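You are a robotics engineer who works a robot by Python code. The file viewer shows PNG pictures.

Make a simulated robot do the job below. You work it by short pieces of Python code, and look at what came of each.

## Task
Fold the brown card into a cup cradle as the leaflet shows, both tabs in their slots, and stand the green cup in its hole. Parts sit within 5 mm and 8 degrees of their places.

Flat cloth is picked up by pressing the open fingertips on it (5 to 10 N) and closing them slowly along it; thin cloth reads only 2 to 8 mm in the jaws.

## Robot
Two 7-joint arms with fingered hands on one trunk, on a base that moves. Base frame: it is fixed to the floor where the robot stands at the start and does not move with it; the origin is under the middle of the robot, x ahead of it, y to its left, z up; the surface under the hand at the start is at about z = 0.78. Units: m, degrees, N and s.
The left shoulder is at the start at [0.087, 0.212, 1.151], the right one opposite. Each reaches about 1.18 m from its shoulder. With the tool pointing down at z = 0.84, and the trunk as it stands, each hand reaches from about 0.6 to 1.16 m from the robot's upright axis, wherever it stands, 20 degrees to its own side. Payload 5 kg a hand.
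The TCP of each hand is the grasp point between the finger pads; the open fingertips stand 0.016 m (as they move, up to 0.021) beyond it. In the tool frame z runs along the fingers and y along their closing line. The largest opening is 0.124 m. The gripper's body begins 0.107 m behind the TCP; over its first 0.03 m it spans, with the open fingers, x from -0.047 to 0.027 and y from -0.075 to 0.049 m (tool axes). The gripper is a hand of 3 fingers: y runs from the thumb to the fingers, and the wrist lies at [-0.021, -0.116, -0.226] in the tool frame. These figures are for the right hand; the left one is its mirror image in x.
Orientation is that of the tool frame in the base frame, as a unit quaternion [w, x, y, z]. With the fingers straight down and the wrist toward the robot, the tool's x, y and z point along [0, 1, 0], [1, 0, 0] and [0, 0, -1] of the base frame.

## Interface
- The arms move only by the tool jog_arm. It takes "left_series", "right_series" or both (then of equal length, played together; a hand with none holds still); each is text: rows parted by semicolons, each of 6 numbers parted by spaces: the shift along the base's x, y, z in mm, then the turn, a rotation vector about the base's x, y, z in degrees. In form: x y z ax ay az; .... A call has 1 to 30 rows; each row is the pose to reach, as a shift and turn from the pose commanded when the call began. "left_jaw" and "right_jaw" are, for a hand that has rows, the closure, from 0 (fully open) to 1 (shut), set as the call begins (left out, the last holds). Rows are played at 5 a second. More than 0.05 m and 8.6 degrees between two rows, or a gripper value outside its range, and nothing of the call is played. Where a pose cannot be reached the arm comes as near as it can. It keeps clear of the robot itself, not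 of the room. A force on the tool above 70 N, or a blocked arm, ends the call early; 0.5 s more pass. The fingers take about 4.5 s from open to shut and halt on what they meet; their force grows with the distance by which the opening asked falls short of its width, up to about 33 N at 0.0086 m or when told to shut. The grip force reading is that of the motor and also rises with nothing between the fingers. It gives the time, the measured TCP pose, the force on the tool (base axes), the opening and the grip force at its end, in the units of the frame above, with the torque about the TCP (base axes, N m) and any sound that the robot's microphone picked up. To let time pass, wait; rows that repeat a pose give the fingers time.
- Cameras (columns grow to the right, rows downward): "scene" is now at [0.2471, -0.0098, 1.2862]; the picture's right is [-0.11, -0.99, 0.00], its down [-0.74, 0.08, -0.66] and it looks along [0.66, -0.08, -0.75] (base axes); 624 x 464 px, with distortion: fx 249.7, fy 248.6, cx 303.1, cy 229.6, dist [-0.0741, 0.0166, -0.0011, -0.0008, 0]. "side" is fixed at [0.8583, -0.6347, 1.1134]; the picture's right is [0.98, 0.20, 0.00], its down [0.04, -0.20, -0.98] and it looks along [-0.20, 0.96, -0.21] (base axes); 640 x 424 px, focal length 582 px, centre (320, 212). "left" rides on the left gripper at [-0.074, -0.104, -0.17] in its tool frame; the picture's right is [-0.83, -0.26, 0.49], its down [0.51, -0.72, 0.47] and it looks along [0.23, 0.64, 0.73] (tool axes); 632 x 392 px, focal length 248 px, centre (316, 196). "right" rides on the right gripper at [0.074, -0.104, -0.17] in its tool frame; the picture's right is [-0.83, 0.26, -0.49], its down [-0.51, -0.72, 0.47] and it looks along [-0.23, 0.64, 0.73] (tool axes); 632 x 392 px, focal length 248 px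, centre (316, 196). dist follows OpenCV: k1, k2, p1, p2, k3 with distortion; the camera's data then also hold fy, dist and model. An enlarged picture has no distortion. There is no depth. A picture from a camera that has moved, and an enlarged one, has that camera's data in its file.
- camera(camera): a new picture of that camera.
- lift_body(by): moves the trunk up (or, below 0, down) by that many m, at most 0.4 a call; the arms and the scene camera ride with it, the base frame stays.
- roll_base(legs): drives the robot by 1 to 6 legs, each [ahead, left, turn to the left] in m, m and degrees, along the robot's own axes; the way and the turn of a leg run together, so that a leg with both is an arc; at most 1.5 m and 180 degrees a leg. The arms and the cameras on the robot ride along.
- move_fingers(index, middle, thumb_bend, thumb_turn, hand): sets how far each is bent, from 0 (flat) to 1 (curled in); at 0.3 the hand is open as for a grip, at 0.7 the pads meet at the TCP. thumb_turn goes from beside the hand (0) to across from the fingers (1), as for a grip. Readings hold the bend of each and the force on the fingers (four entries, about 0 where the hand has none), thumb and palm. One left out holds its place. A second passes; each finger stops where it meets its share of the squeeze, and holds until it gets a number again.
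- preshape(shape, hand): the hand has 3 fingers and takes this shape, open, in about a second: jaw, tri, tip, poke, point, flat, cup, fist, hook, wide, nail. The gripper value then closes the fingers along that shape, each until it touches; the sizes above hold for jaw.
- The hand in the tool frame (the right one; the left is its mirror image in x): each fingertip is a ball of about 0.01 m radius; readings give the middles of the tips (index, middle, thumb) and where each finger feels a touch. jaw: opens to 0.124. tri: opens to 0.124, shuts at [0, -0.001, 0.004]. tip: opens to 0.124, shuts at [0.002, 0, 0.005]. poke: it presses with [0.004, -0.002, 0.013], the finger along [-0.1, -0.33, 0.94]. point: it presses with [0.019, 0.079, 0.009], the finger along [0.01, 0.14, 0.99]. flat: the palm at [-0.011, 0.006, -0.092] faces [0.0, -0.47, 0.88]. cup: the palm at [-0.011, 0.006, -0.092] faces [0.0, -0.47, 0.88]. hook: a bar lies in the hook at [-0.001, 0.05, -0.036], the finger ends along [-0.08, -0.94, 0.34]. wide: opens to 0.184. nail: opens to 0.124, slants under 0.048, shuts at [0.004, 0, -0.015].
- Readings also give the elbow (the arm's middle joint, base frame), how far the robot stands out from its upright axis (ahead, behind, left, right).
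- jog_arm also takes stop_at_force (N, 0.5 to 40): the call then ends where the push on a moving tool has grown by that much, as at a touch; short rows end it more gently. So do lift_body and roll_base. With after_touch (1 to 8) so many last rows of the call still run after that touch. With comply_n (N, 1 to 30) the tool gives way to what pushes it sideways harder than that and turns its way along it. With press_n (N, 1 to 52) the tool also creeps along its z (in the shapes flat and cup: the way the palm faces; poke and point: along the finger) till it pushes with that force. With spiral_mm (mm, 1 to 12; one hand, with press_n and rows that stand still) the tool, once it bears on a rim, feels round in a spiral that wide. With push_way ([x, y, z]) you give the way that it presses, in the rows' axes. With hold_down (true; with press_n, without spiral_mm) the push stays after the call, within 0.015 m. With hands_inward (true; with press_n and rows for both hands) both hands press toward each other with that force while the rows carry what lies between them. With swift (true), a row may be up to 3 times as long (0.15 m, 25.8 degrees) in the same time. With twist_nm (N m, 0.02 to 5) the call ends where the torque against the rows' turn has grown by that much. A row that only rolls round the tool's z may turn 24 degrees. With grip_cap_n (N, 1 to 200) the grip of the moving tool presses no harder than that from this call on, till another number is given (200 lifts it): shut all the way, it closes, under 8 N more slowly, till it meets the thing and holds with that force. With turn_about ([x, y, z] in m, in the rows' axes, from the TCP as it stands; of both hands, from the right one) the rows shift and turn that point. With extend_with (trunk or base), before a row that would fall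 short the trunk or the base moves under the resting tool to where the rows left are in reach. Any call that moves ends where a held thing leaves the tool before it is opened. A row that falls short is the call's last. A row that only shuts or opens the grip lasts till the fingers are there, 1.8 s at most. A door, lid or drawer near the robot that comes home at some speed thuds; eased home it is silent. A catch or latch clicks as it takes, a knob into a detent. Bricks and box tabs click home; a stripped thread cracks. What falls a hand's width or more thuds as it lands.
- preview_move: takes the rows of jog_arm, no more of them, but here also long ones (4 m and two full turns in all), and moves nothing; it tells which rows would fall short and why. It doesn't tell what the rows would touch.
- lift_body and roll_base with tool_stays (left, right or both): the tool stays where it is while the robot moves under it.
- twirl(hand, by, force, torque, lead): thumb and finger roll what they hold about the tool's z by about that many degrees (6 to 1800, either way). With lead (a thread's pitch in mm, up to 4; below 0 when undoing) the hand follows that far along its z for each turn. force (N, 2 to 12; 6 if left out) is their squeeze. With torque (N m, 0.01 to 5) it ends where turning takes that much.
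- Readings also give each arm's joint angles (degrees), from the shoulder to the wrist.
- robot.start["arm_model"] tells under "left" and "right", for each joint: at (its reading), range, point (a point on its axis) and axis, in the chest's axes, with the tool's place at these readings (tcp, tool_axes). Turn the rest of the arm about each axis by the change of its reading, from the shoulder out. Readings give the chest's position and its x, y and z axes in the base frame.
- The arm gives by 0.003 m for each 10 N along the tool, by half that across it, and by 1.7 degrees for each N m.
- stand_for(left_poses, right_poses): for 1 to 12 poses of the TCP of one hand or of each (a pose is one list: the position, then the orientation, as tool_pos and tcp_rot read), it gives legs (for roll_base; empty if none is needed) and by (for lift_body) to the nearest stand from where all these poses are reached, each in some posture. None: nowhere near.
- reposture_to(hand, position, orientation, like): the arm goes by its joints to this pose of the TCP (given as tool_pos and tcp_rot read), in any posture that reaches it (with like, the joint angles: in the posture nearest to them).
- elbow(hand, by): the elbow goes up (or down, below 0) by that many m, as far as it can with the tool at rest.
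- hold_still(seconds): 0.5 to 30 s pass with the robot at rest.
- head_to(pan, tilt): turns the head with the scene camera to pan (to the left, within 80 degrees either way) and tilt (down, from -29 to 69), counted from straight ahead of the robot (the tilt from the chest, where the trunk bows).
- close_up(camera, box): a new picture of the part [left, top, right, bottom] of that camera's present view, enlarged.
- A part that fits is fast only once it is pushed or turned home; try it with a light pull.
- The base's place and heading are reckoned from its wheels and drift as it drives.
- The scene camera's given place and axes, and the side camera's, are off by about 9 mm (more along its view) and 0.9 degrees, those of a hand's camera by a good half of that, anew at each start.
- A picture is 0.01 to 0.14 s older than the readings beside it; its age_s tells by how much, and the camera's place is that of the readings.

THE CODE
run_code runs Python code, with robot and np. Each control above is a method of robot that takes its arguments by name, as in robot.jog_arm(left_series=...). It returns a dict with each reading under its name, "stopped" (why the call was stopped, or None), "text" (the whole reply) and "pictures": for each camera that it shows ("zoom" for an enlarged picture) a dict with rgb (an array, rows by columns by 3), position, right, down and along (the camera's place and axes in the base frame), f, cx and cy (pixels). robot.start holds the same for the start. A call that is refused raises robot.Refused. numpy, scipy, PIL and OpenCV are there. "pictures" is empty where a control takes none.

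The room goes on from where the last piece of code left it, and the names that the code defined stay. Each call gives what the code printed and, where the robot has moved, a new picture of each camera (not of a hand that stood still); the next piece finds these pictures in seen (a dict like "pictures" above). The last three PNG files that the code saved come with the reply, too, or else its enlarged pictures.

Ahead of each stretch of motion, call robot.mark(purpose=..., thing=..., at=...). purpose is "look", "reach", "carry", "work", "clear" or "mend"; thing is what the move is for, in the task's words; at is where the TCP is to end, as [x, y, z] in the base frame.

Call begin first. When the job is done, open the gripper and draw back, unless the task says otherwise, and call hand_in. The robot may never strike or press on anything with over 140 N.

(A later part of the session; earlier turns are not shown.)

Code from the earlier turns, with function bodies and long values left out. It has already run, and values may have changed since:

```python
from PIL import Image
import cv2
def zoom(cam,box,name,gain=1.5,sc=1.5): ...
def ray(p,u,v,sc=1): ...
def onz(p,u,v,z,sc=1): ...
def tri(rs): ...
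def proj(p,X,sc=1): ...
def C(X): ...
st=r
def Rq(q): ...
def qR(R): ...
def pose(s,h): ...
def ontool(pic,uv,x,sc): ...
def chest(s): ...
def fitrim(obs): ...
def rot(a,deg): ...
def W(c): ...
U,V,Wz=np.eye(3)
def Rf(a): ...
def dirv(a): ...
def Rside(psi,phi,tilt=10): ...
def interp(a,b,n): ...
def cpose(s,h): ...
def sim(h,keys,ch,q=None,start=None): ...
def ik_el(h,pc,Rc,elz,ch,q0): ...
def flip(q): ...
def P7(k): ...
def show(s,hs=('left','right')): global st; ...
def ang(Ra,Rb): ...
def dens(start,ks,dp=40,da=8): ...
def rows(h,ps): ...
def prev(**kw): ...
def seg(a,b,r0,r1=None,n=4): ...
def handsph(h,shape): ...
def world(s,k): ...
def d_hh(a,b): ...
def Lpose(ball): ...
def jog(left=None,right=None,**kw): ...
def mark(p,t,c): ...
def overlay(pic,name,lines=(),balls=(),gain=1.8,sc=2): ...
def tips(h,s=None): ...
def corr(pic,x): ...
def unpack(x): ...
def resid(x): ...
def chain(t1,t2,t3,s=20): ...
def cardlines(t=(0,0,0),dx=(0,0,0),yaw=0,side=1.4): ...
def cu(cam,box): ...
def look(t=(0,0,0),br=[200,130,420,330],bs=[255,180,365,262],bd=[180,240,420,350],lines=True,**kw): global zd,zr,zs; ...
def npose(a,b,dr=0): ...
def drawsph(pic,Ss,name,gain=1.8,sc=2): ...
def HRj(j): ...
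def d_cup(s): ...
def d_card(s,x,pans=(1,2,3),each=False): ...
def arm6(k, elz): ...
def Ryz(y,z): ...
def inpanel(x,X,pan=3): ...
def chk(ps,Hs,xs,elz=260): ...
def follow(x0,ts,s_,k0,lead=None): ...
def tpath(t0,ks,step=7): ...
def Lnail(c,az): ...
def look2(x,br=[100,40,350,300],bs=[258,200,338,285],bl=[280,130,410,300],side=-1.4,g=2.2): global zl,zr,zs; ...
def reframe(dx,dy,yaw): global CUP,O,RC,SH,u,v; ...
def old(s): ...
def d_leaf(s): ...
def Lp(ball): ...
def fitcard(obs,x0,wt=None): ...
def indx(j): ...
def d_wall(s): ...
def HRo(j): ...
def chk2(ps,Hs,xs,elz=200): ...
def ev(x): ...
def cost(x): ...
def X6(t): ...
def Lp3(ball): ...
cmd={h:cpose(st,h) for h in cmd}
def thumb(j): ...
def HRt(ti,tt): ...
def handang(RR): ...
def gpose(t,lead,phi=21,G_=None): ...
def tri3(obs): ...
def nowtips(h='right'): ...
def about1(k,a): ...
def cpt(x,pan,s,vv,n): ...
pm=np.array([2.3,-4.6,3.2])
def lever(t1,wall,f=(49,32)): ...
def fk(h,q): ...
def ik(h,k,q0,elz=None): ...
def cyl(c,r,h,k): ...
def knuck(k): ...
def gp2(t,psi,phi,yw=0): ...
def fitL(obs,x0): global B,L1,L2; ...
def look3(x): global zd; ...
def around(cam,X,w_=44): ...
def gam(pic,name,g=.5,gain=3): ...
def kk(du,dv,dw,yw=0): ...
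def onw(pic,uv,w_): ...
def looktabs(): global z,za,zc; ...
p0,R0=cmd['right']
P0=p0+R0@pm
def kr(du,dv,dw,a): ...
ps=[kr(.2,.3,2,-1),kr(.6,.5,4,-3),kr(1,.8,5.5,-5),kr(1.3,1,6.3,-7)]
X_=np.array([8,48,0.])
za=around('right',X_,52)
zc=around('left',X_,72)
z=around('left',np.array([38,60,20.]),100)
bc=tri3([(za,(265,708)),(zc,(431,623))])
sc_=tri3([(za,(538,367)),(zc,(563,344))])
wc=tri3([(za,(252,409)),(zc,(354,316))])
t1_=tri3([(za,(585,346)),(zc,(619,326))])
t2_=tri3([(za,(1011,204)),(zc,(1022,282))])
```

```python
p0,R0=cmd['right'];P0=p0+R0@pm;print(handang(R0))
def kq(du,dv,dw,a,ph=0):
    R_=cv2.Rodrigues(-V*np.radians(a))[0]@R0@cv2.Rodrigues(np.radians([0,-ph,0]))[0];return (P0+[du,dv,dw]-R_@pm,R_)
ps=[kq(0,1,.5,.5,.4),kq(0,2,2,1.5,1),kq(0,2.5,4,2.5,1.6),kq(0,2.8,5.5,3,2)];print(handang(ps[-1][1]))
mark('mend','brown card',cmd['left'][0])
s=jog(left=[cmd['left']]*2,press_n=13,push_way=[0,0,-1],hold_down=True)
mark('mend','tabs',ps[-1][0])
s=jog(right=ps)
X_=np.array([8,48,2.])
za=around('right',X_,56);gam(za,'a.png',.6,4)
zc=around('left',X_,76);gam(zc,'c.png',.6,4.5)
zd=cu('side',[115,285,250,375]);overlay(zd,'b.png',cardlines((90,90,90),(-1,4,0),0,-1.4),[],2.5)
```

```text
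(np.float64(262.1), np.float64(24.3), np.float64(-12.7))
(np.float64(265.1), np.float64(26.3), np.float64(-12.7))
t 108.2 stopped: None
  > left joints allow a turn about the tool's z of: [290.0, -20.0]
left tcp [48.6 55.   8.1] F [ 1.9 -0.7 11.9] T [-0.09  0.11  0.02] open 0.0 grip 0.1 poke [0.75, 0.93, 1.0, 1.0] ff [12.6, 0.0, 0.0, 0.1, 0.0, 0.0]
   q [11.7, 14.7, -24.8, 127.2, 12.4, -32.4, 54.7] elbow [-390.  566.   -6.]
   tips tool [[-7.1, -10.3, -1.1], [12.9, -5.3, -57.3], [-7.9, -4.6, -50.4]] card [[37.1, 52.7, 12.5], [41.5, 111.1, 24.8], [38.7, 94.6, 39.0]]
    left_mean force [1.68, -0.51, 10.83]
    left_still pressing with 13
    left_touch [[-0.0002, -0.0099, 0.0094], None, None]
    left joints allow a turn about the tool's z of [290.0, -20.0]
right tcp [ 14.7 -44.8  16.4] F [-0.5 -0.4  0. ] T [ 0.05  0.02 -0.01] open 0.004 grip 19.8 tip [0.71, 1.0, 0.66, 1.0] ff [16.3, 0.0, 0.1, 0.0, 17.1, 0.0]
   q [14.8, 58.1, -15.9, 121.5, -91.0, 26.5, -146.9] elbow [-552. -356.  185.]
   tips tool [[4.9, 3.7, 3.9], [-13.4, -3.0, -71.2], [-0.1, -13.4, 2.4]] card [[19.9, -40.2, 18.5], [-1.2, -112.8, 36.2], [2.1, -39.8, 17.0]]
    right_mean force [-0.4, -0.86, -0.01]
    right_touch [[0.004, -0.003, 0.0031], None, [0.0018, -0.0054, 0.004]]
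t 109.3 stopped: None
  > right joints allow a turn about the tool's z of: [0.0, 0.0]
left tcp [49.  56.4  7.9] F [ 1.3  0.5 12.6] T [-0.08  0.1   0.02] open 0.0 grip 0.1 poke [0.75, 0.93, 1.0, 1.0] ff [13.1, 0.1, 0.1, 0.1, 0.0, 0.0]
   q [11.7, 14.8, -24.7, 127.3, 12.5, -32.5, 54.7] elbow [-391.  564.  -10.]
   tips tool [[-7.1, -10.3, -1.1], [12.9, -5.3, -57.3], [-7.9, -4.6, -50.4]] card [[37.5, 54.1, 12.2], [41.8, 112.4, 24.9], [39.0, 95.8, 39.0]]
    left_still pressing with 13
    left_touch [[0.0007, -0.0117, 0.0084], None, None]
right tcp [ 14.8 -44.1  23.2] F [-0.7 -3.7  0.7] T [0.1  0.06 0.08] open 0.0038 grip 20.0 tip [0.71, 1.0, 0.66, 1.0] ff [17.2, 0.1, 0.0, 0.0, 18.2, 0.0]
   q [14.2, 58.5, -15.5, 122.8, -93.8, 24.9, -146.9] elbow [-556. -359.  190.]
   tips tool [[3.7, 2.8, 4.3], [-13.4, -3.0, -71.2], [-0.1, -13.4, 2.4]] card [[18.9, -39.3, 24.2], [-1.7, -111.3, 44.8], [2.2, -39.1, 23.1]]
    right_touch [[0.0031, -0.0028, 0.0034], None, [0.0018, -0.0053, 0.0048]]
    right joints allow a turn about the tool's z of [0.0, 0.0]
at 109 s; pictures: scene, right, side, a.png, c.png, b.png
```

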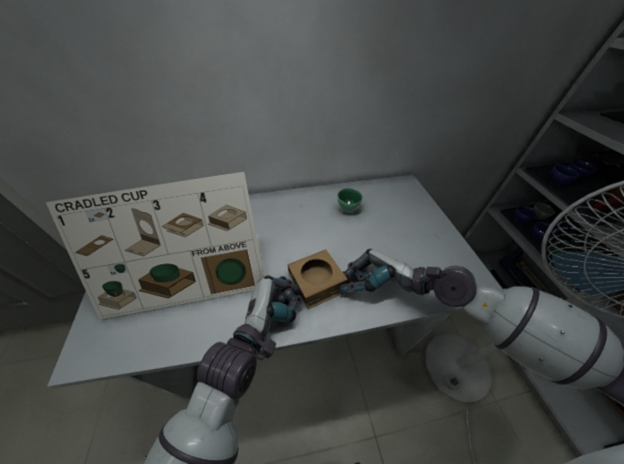

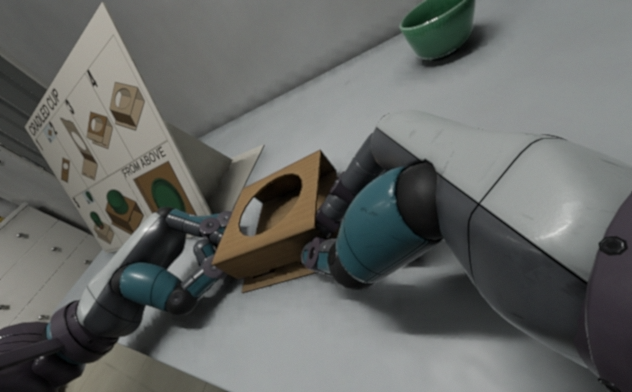

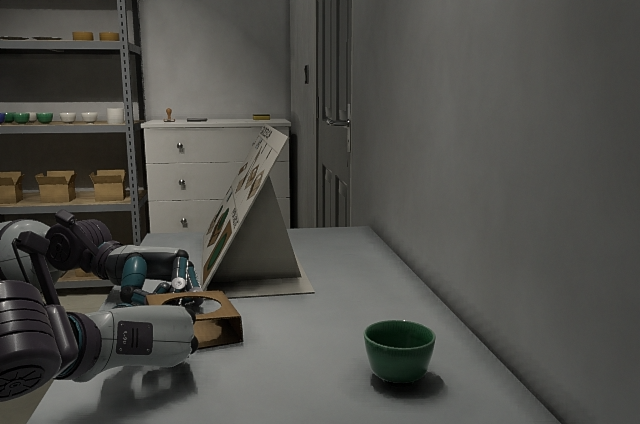

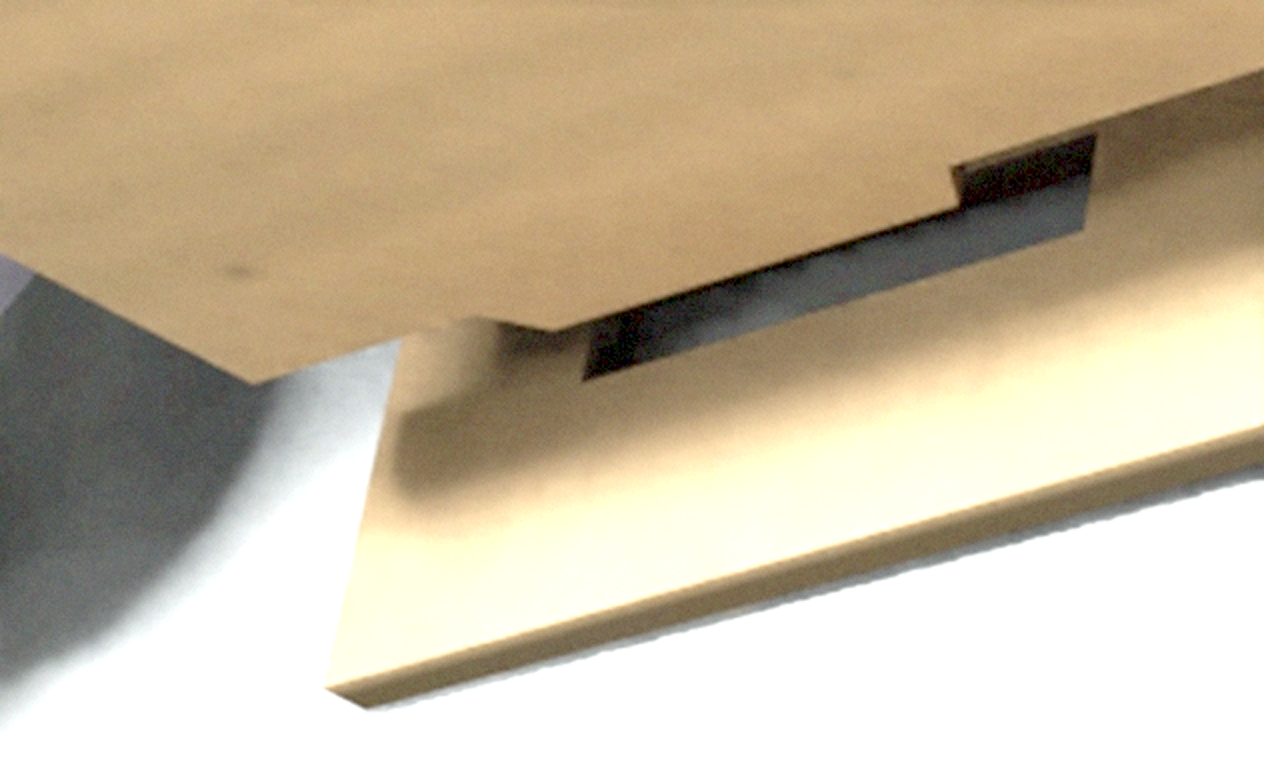

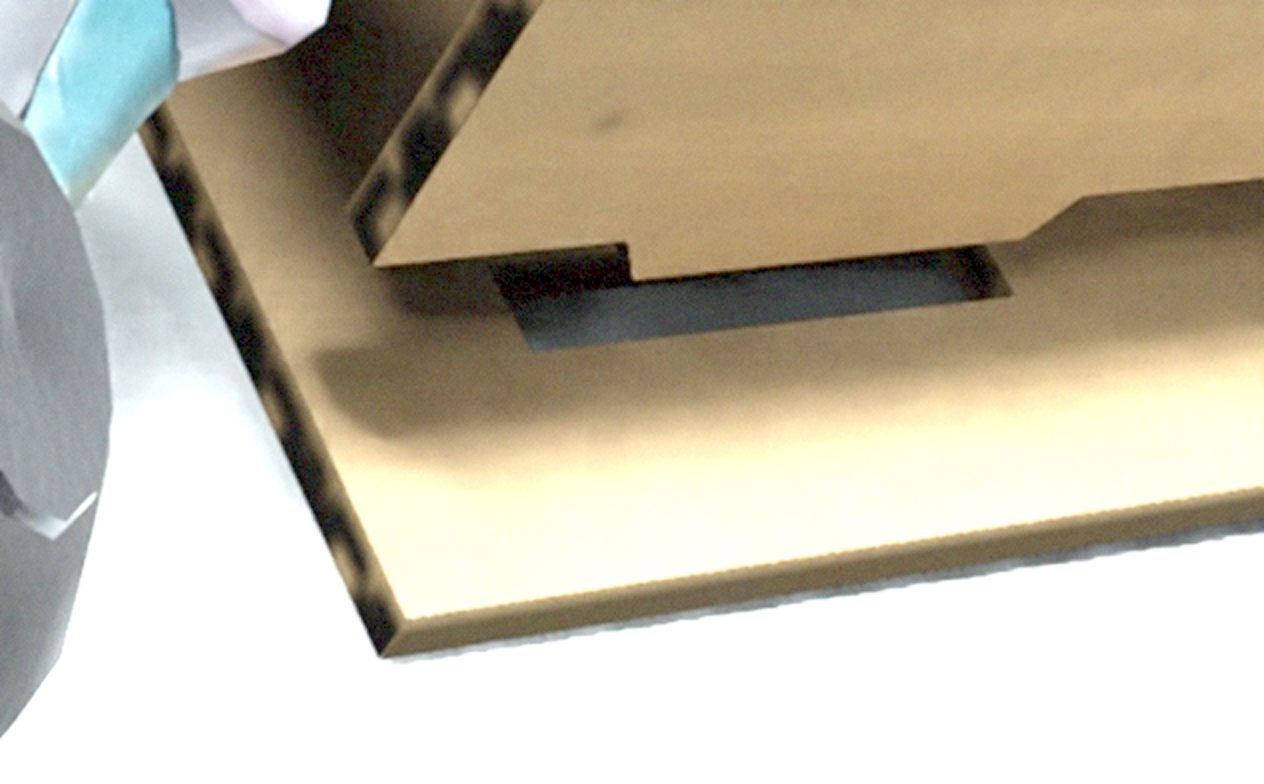

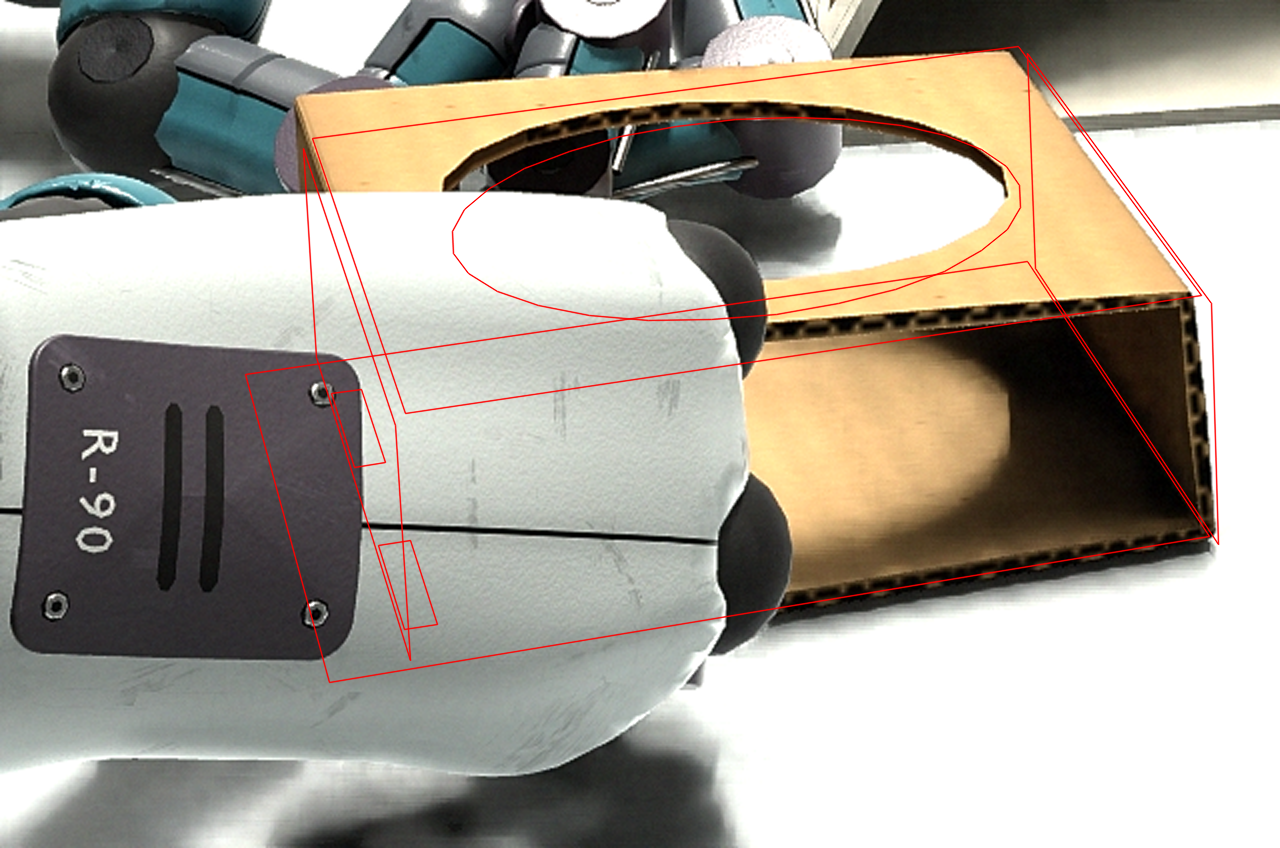

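```python
bc=tri3([(za,(325,688)),(zc,(406,621))]);sc_=tri3([(za,(581,382)),(zc,(535,352))]);wc=tri3([(za,(253,385)),(zc,(373,268))]);t1_=tri3([(za,(554,330)),(zc,(634,282))]);t2_=tri3([(za,(958,205)),(zc,(1020,241))])
print('base corner',bc.round(1))
for n_,x in(('slot corner',sc_),('wall corner',wc),('tab tip',t1_),('tab tip2',t2_)): print(n_,(x-bc).round(2))
sc2=tri3([(za,(1083,228)),(zc,(1013,294))]);print((sc2-bc).round(2))
print('knuckle',knuck(cpose(st,'right')))
```

```text
res [array([ -2., -17.]), array([ 2., 19.])]
res [array([ -3., -14.]), array([ 1., 15.])]
res [array([ -3., -14.]), array([ 1., 16.])]
res [array([ -3., -13.]), array([ 1., 14.])]
res [array([ -3., -12.]), array([ 1., 12.])]
base corner [-1.1 65.8  1.4]
slot corner [ 11.67 -12.89   0.46]
wall corner [11.18  0.34  8.26]
tab tip [ 11.45 -15.69   5.35]
tab tip2 [ 11.76 -39.55   5.51]
res [array([ -3., -13.]), array([ 2., 13.])]
[ 12.18 -42.64   0.62]
knuckle 13.056551757929824
at 109 s; pictures: none, as the robot has not moved
```

```python
p0,R0=cmd['right'];P0=p0+R0@pm
ps=[kk(.5,.7,-1.5),kk(.9,1.2,-3.2),kk(1.1,1.4,-4.8),kk(1.1,1.4,-6.3)]
mark('work','tabs',ps[-1][0])
s=jog(right=ps)
def looktabs():
    global za,zc,z
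    X_=np.array([8,48,0.])
    za=around('right',X_,56);gam(za,'a.png',.6,4)
    zc=around('left',X_,76);gam(zc,'c.png',.6,4.5)
    z=around('left',np.array([20,8,12.]),160);gam(z,'b.png',.6,3.5)
looktabs()
```

```text
t 110.6 stopped: None
  > right joints allow a turn about the tool's z of: [0.0, 0.0]
left tcp [49.1 56.8  7.7] F [ 2.2  1.3 13.2] T [-0.11  0.07 -0.02] open 0.0 grip 0.0 poke [0.75, 0.93, 1.0, 1.0] ff [12.8, 0.0, 0.0, 0.1, 0.0, 0.0]
   q [11.7, 14.9, -24.7, 127.3, 12.5, -32.5, 54.7] elbow [-393.  564.   -7.]
   tips tool [[-7.6, -8.6, -1.9], [12.9, -5.3, -57.3], [-7.9, -4.6, -50.4]] card [[39.0, 54.9, 13.2], [41.9, 112.9, 24.7], [39.1, 96.3, 38.8]]
    left_still pressing with 13
    left_touch [[0.0002, -0.0107, 0.0095], None, None]
right tcp [ 17.3 -43.6  17.5] F [-0.7 -7.1  0.7] T [0.12 0.   0.04] open 0.0038 grip 20.5 tip [0.71, 1.0, 0.66, 1.0] ff [17.1, 0.0, 0.0, 0.0, 18.3, 0.0]
   q [14.5, 57.9, -16.1, 122.1, -93.6, 24.9, -147.8] elbow [-551. -356.  183.]
   tips tool [[3.7, 2.8, 4.3], [-13.4, -3.0, -71.2], [-0.1, -13.4, 2.4]] card [[21.4, -38.9, 18.5], [0.5, -110.7, 39.1], [4.7, -38.5, 17.3]]
    right_touch [[0.0026, -0.0034, 0.0025], None, [0.0012, -0.006, 0.0039]]
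    right joints allow a turn about the tool's z of [0.0, 0.0]
at 111 s; pictures: scene, right, side, a.png, c.png, b.png
```

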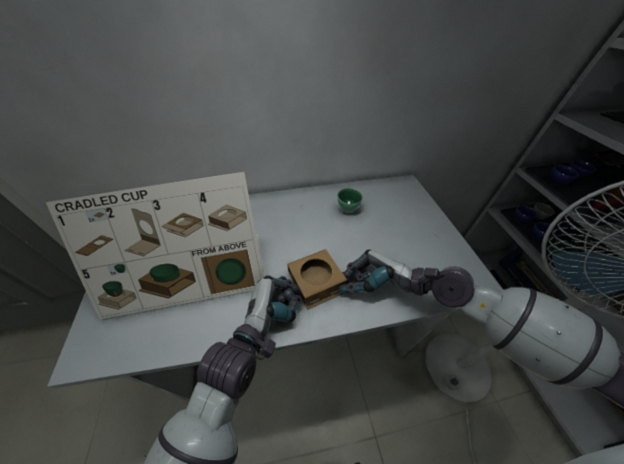

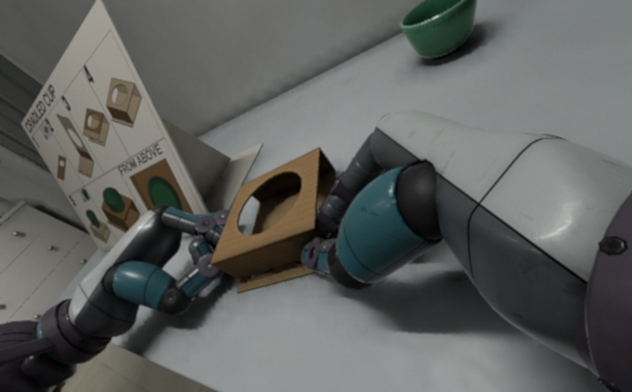

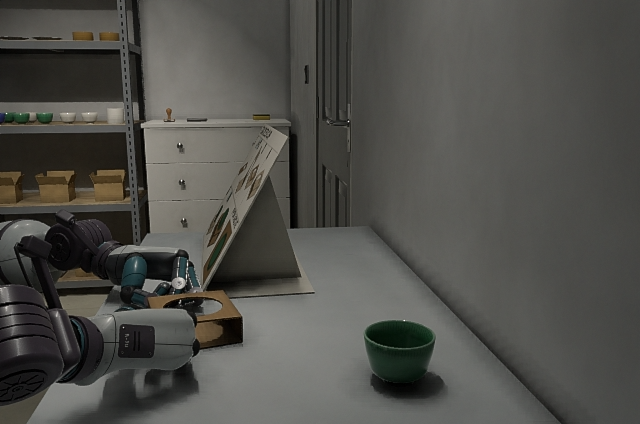

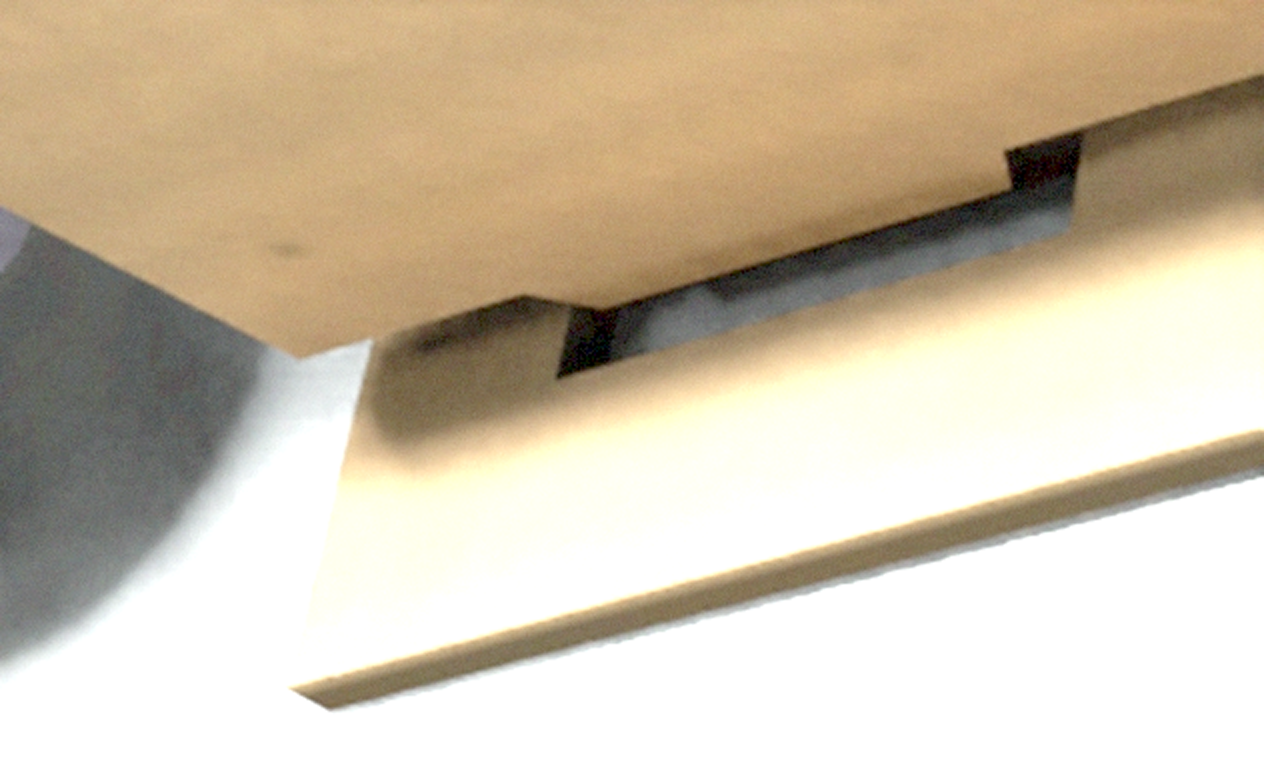

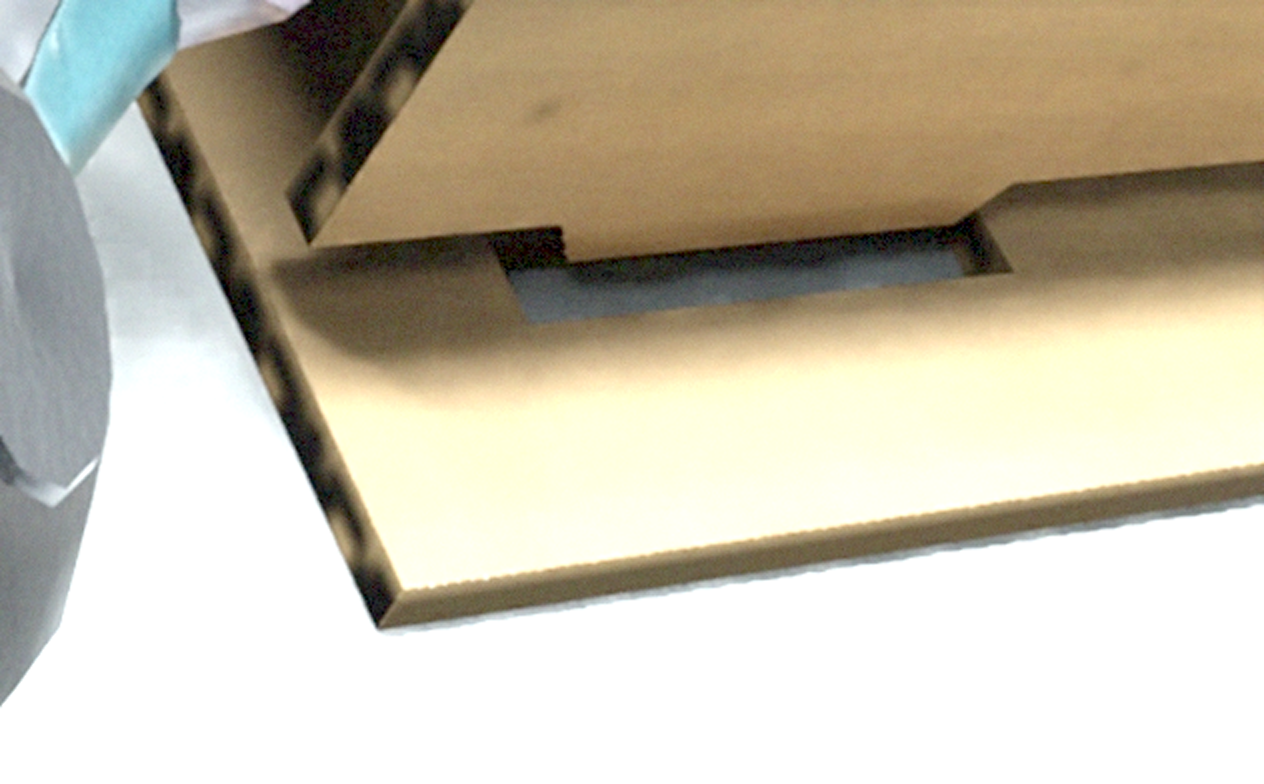

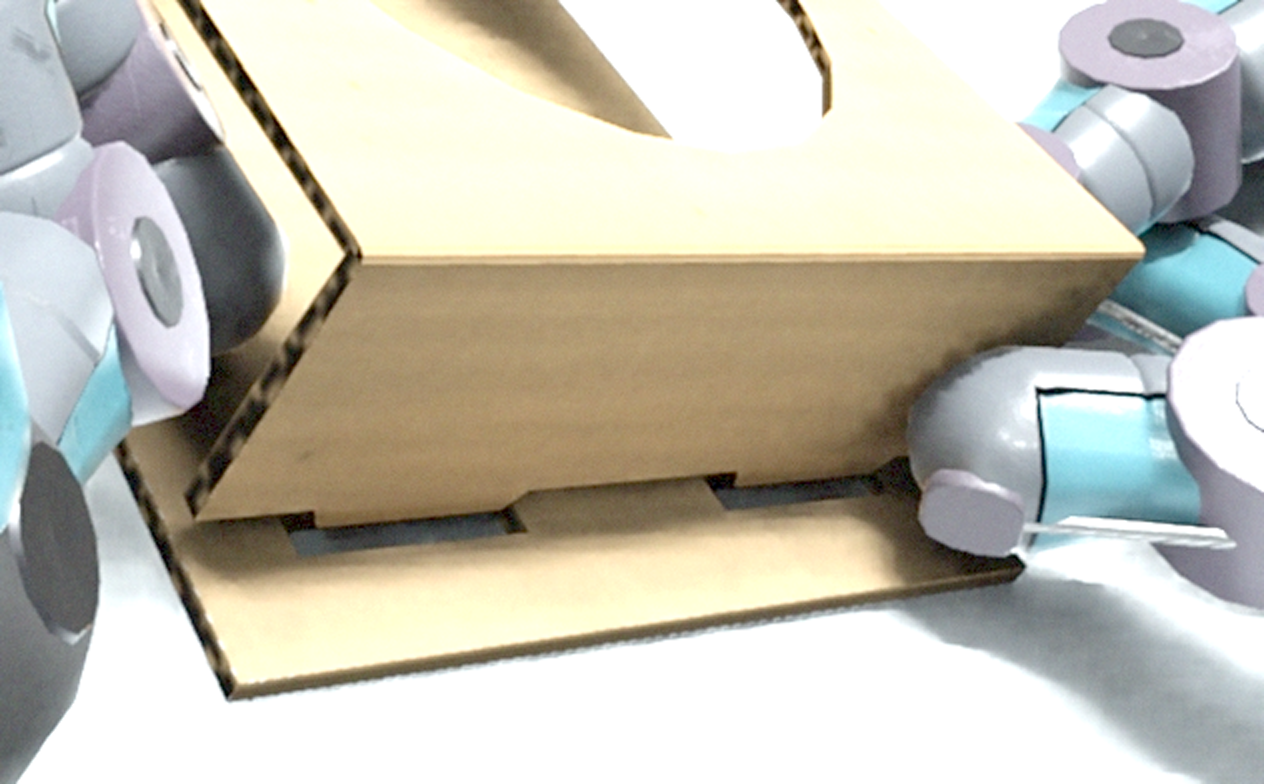

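```python
sc_=tri3([(za,(555,380)),(zc,(529,324))]);t1_=tri3([(za,(604,309)),(zc,(567,263))]);print((t1_-sc_).round(2))
p0,R0=cmd['right'];P0=p0+R0@pm
ps=[kk(*d) for d in((-.6,-.8,-.2),(-1.1,-1.5,-.6),(-1.2,-1.8,-1.5),(-1.2,-2.1,-2.7),(-1,-2.6,-4),(-.7,-3.2,-5.3),(-.5,-3.6,-6.5),(-.4,-3.8,-7.6),(-.4,-3.8,-8.4))]
mark('work','tabs',ps[-1][0])
s=jog(right=ps,stop_at_force=18)
looktabs();print('knuckle',knuck(cpose(st,'right')))
```

```text
res [array([ -4., -21.]), array([ 2., 22.])]
res [array([ -4., -20.]), array([ 2., 21.])]
[ 2.39 -3.05  0.82]
t 112.6 stopped: None
  > right joints allow a turn about the tool's z of: [0.0, -10.0]
  > heard: click, click
left tcp [48.6 57.3  8.9] F [ 1.6  1.2 12.4] T [-0.07  0.11  0.03] open 0.0 grip 0.2 poke [0.74, 0.93, 1.0, 1.0] ff [12.7, 0.0, 0.0, 0.0, 0.0, 0.0]
   q [11.7, 14.8, -24.7, 127.2, 12.4, -32.4, 54.7] elbow [-391.  563.  -12.]
   tips tool [[-6.5, -10.0, -0.8], [12.9, -5.3, -57.3], [-7.9, -4.6, -50.4]] card [[37.5, 55.0, 12.7], [41.4, 113.3, 25.9], [38.6, 96.7, 40.0]]
    left_still pressing with 13
    left_touch [[0.0, -0.0097, 0.0091], None, None]
right tcp [ 16.1 -44.5  12. ] F [-2.4 -0.7  8.8] T [0.17 0.07 0.08] open 0.0043 grip 20.3 tip [0.71, 1.0, 0.66, 1.0] ff [17.6, 0.0, 0.1, 0.0, 27.0, 0.0]
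   q [14.3, 57.6, -16.1, 121.4, -91.9, 24.9, -150.0] elbow [-555. -353.  181.]
   tips tool [[5.0, 3.2, 2.8], [-13.4, -3.0, -71.2], [2.0, -14.5, 2.8]] card [[20.5, -40.6, 14.8], [-0.5, -111.7, 33.5], [2.8, -38.0, 13.6]]
    right_touch [[0.0038, -0.0031, 0.0027], None, [0.0004, -0.0089, 0.0061]]
    right joints allow a turn about the tool's z of [0.0, -10.0]
knuckle 1.8808960989263745
at 113 s; pictures: scene, right, side, a.png, c.png, b.png
```

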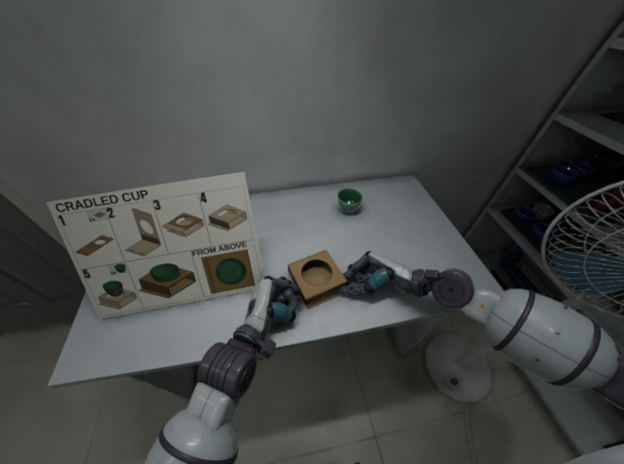

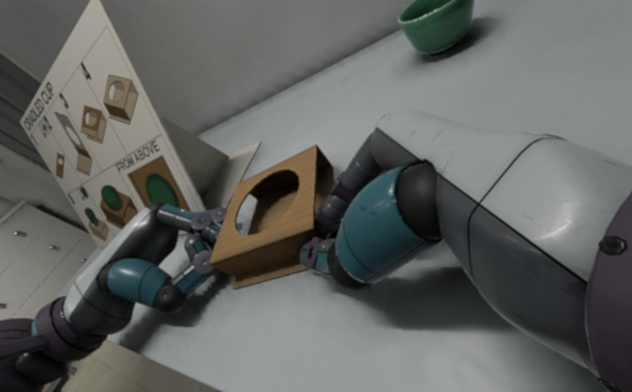

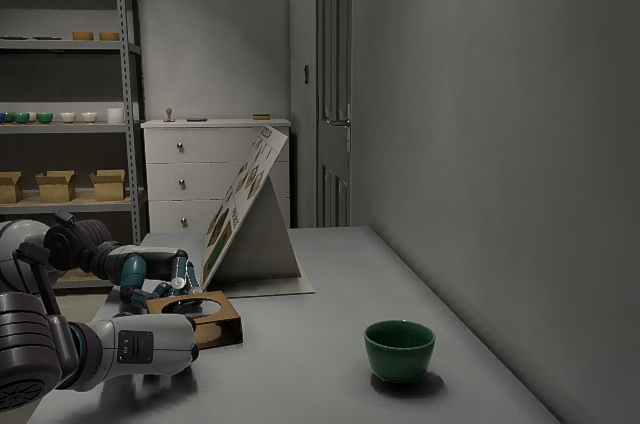

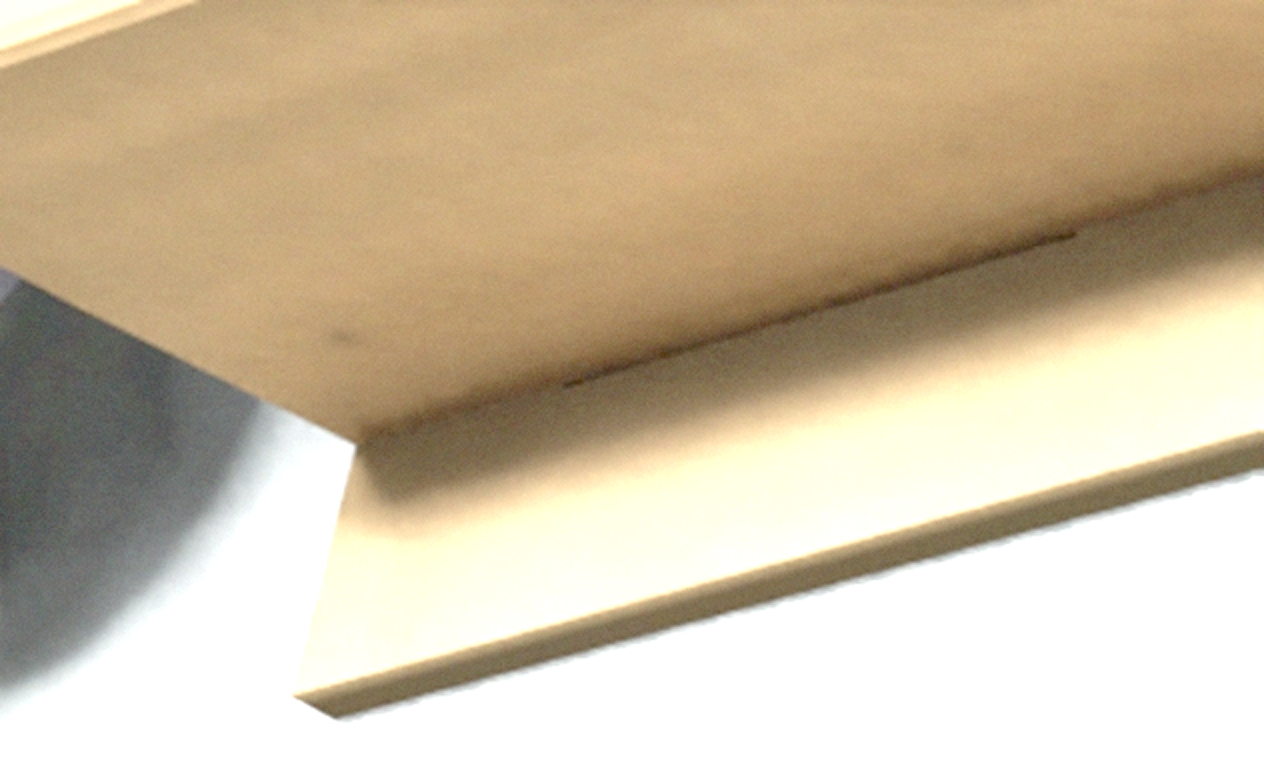

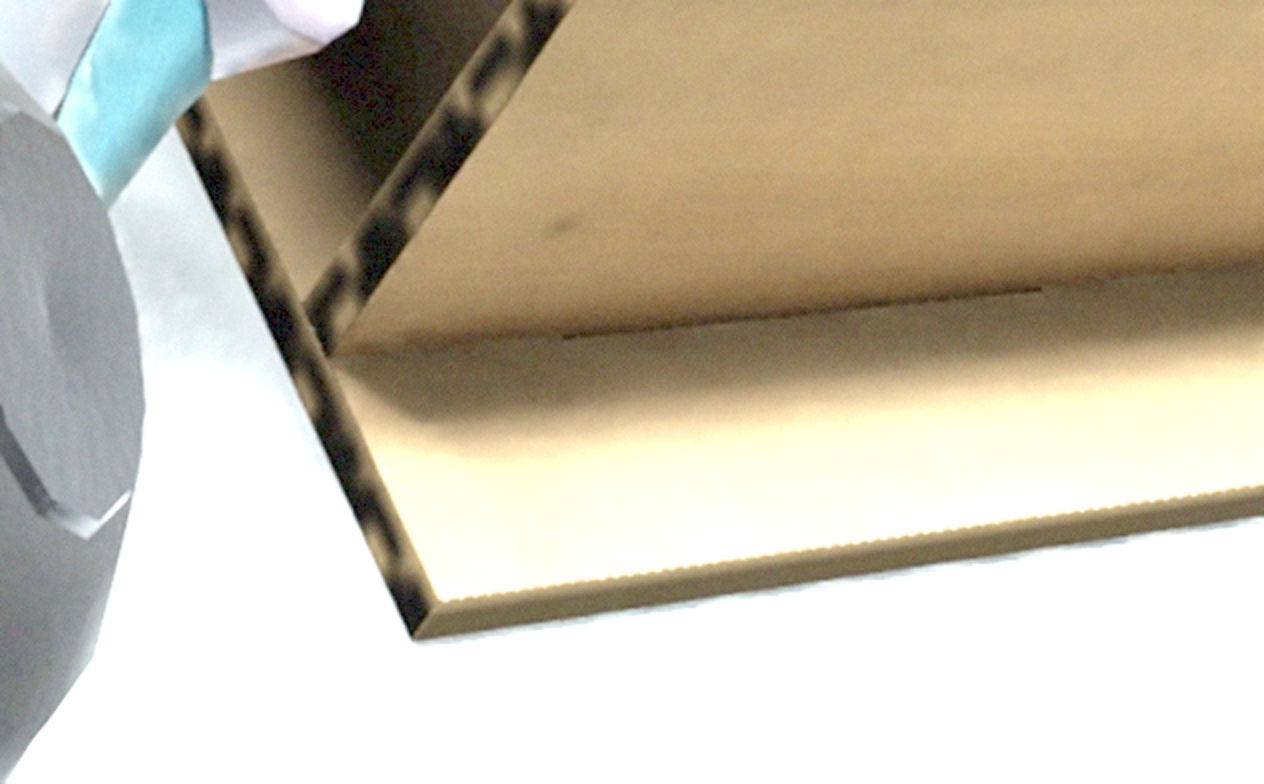

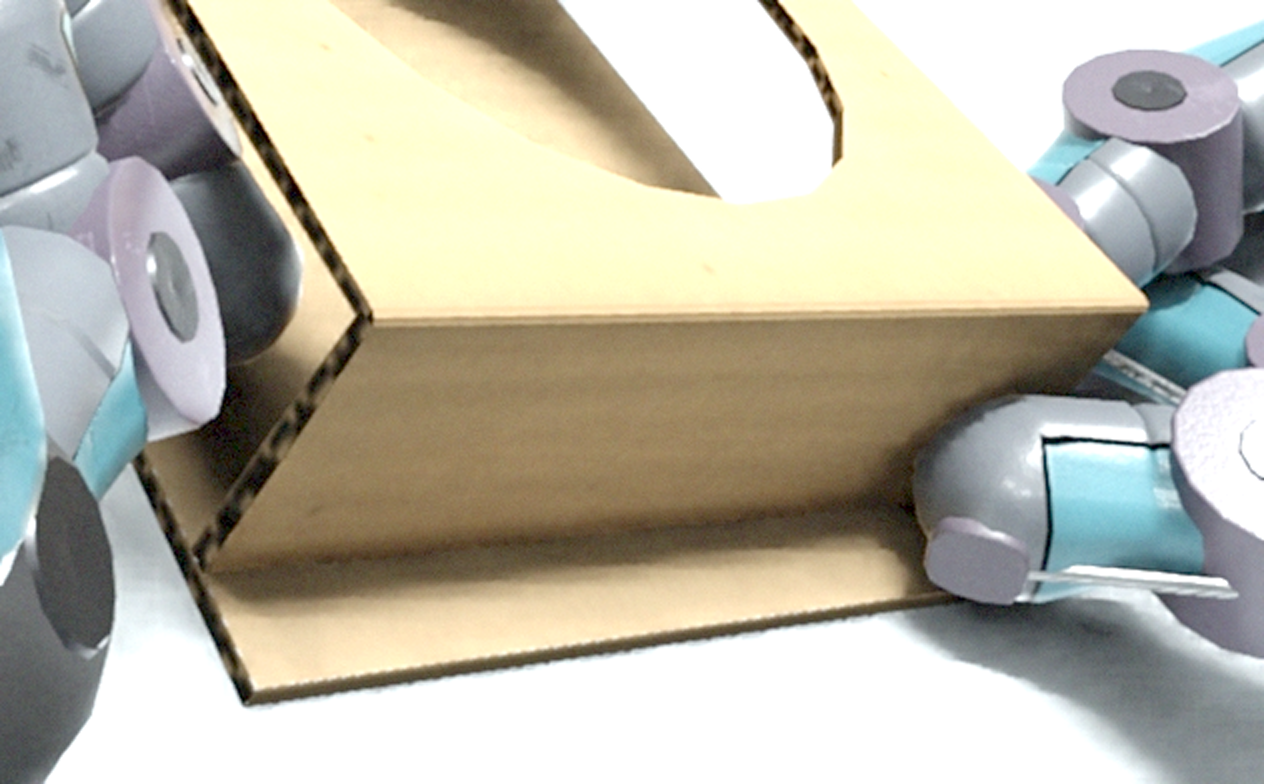

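```python
zd0=cu('side',[180,285,250,355])
p0,R0=cmd['right'];P0=p0+R0@pm
ps=[kk(-.3,0,2),kk(-.6,0,3.8),kk(-.8,0,5.2)]
mark('work','tabs',ps[-1][0])
s=jog(right=ps)
looktabs()
zd=cu('side',[180,285,250,355]);Image.fromarray(np.clip(np.hstack([zd0['rgb'],zd['rgb']])*2.3,0,255).astype(np.uint8)).save('a.png')
```

```text
t 113.3 stopped: None
  > right joints allow a turn about the tool's z of: [0.0, 0.0]
left tcp [49.  57.1  8.8] F [ 1.4  1.1 13. ] T [-0.07  0.11 -0.04] open 0.0 grip 0.0 poke [0.75, 0.93, 1.0, 1.0] ff [13.5, 0.0, 0.1, 0.0, 0.0, 0.0]
   q [11.7, 14.8, -24.7, 127.3, 12.5, -32.4, 54.7] elbow [-391.  563.  -12.]
   tips tool [[-6.5, -10.0, -0.8], [12.9, -5.3, -57.3], [-7.9, -4.6, -50.4]] card [[37.9, 54.9, 12.6], [42.0, 113.2, 25.7], [39.1, 96.7, 39.8]]
    left_still pressing with 13
    left_touch [[0.0007, -0.0102, 0.0082], None, None]
right tcp [ 13.6 -44.2  12.6] F [-0.1 -0.3  1.5] T [0.1  0.02 0.01] open 0.0043 grip 19.7 tip [0.71, 1.0, 0.66, 1.0] ff [17.4, 0.0, 0.0, 0.0, 18.5, 0.0]
   q [14.2, 57.8, -16.0, 121.7, -92.4, 24.8, -149.3] elbow [-554. -357.  184.]
   tips tool [[5.3, 3.5, 4.3], [-13.4, -3.0, -71.2], [1.1, -13.9, 1.4]] card [[18.6, -38.9, 15.0], [-2.9, -111.5, 34.1], [0.5, -39.5, 14.1]]
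    right_touch [[0.0036, -0.0027, 0.0033], None, [0.0019, -0.0077, 0.0036]]
    right joints allow a turn about the tool's z of [0.0, 0.0]
at 113 s; pictures: scene, side, c.png, b.png, a.png
```

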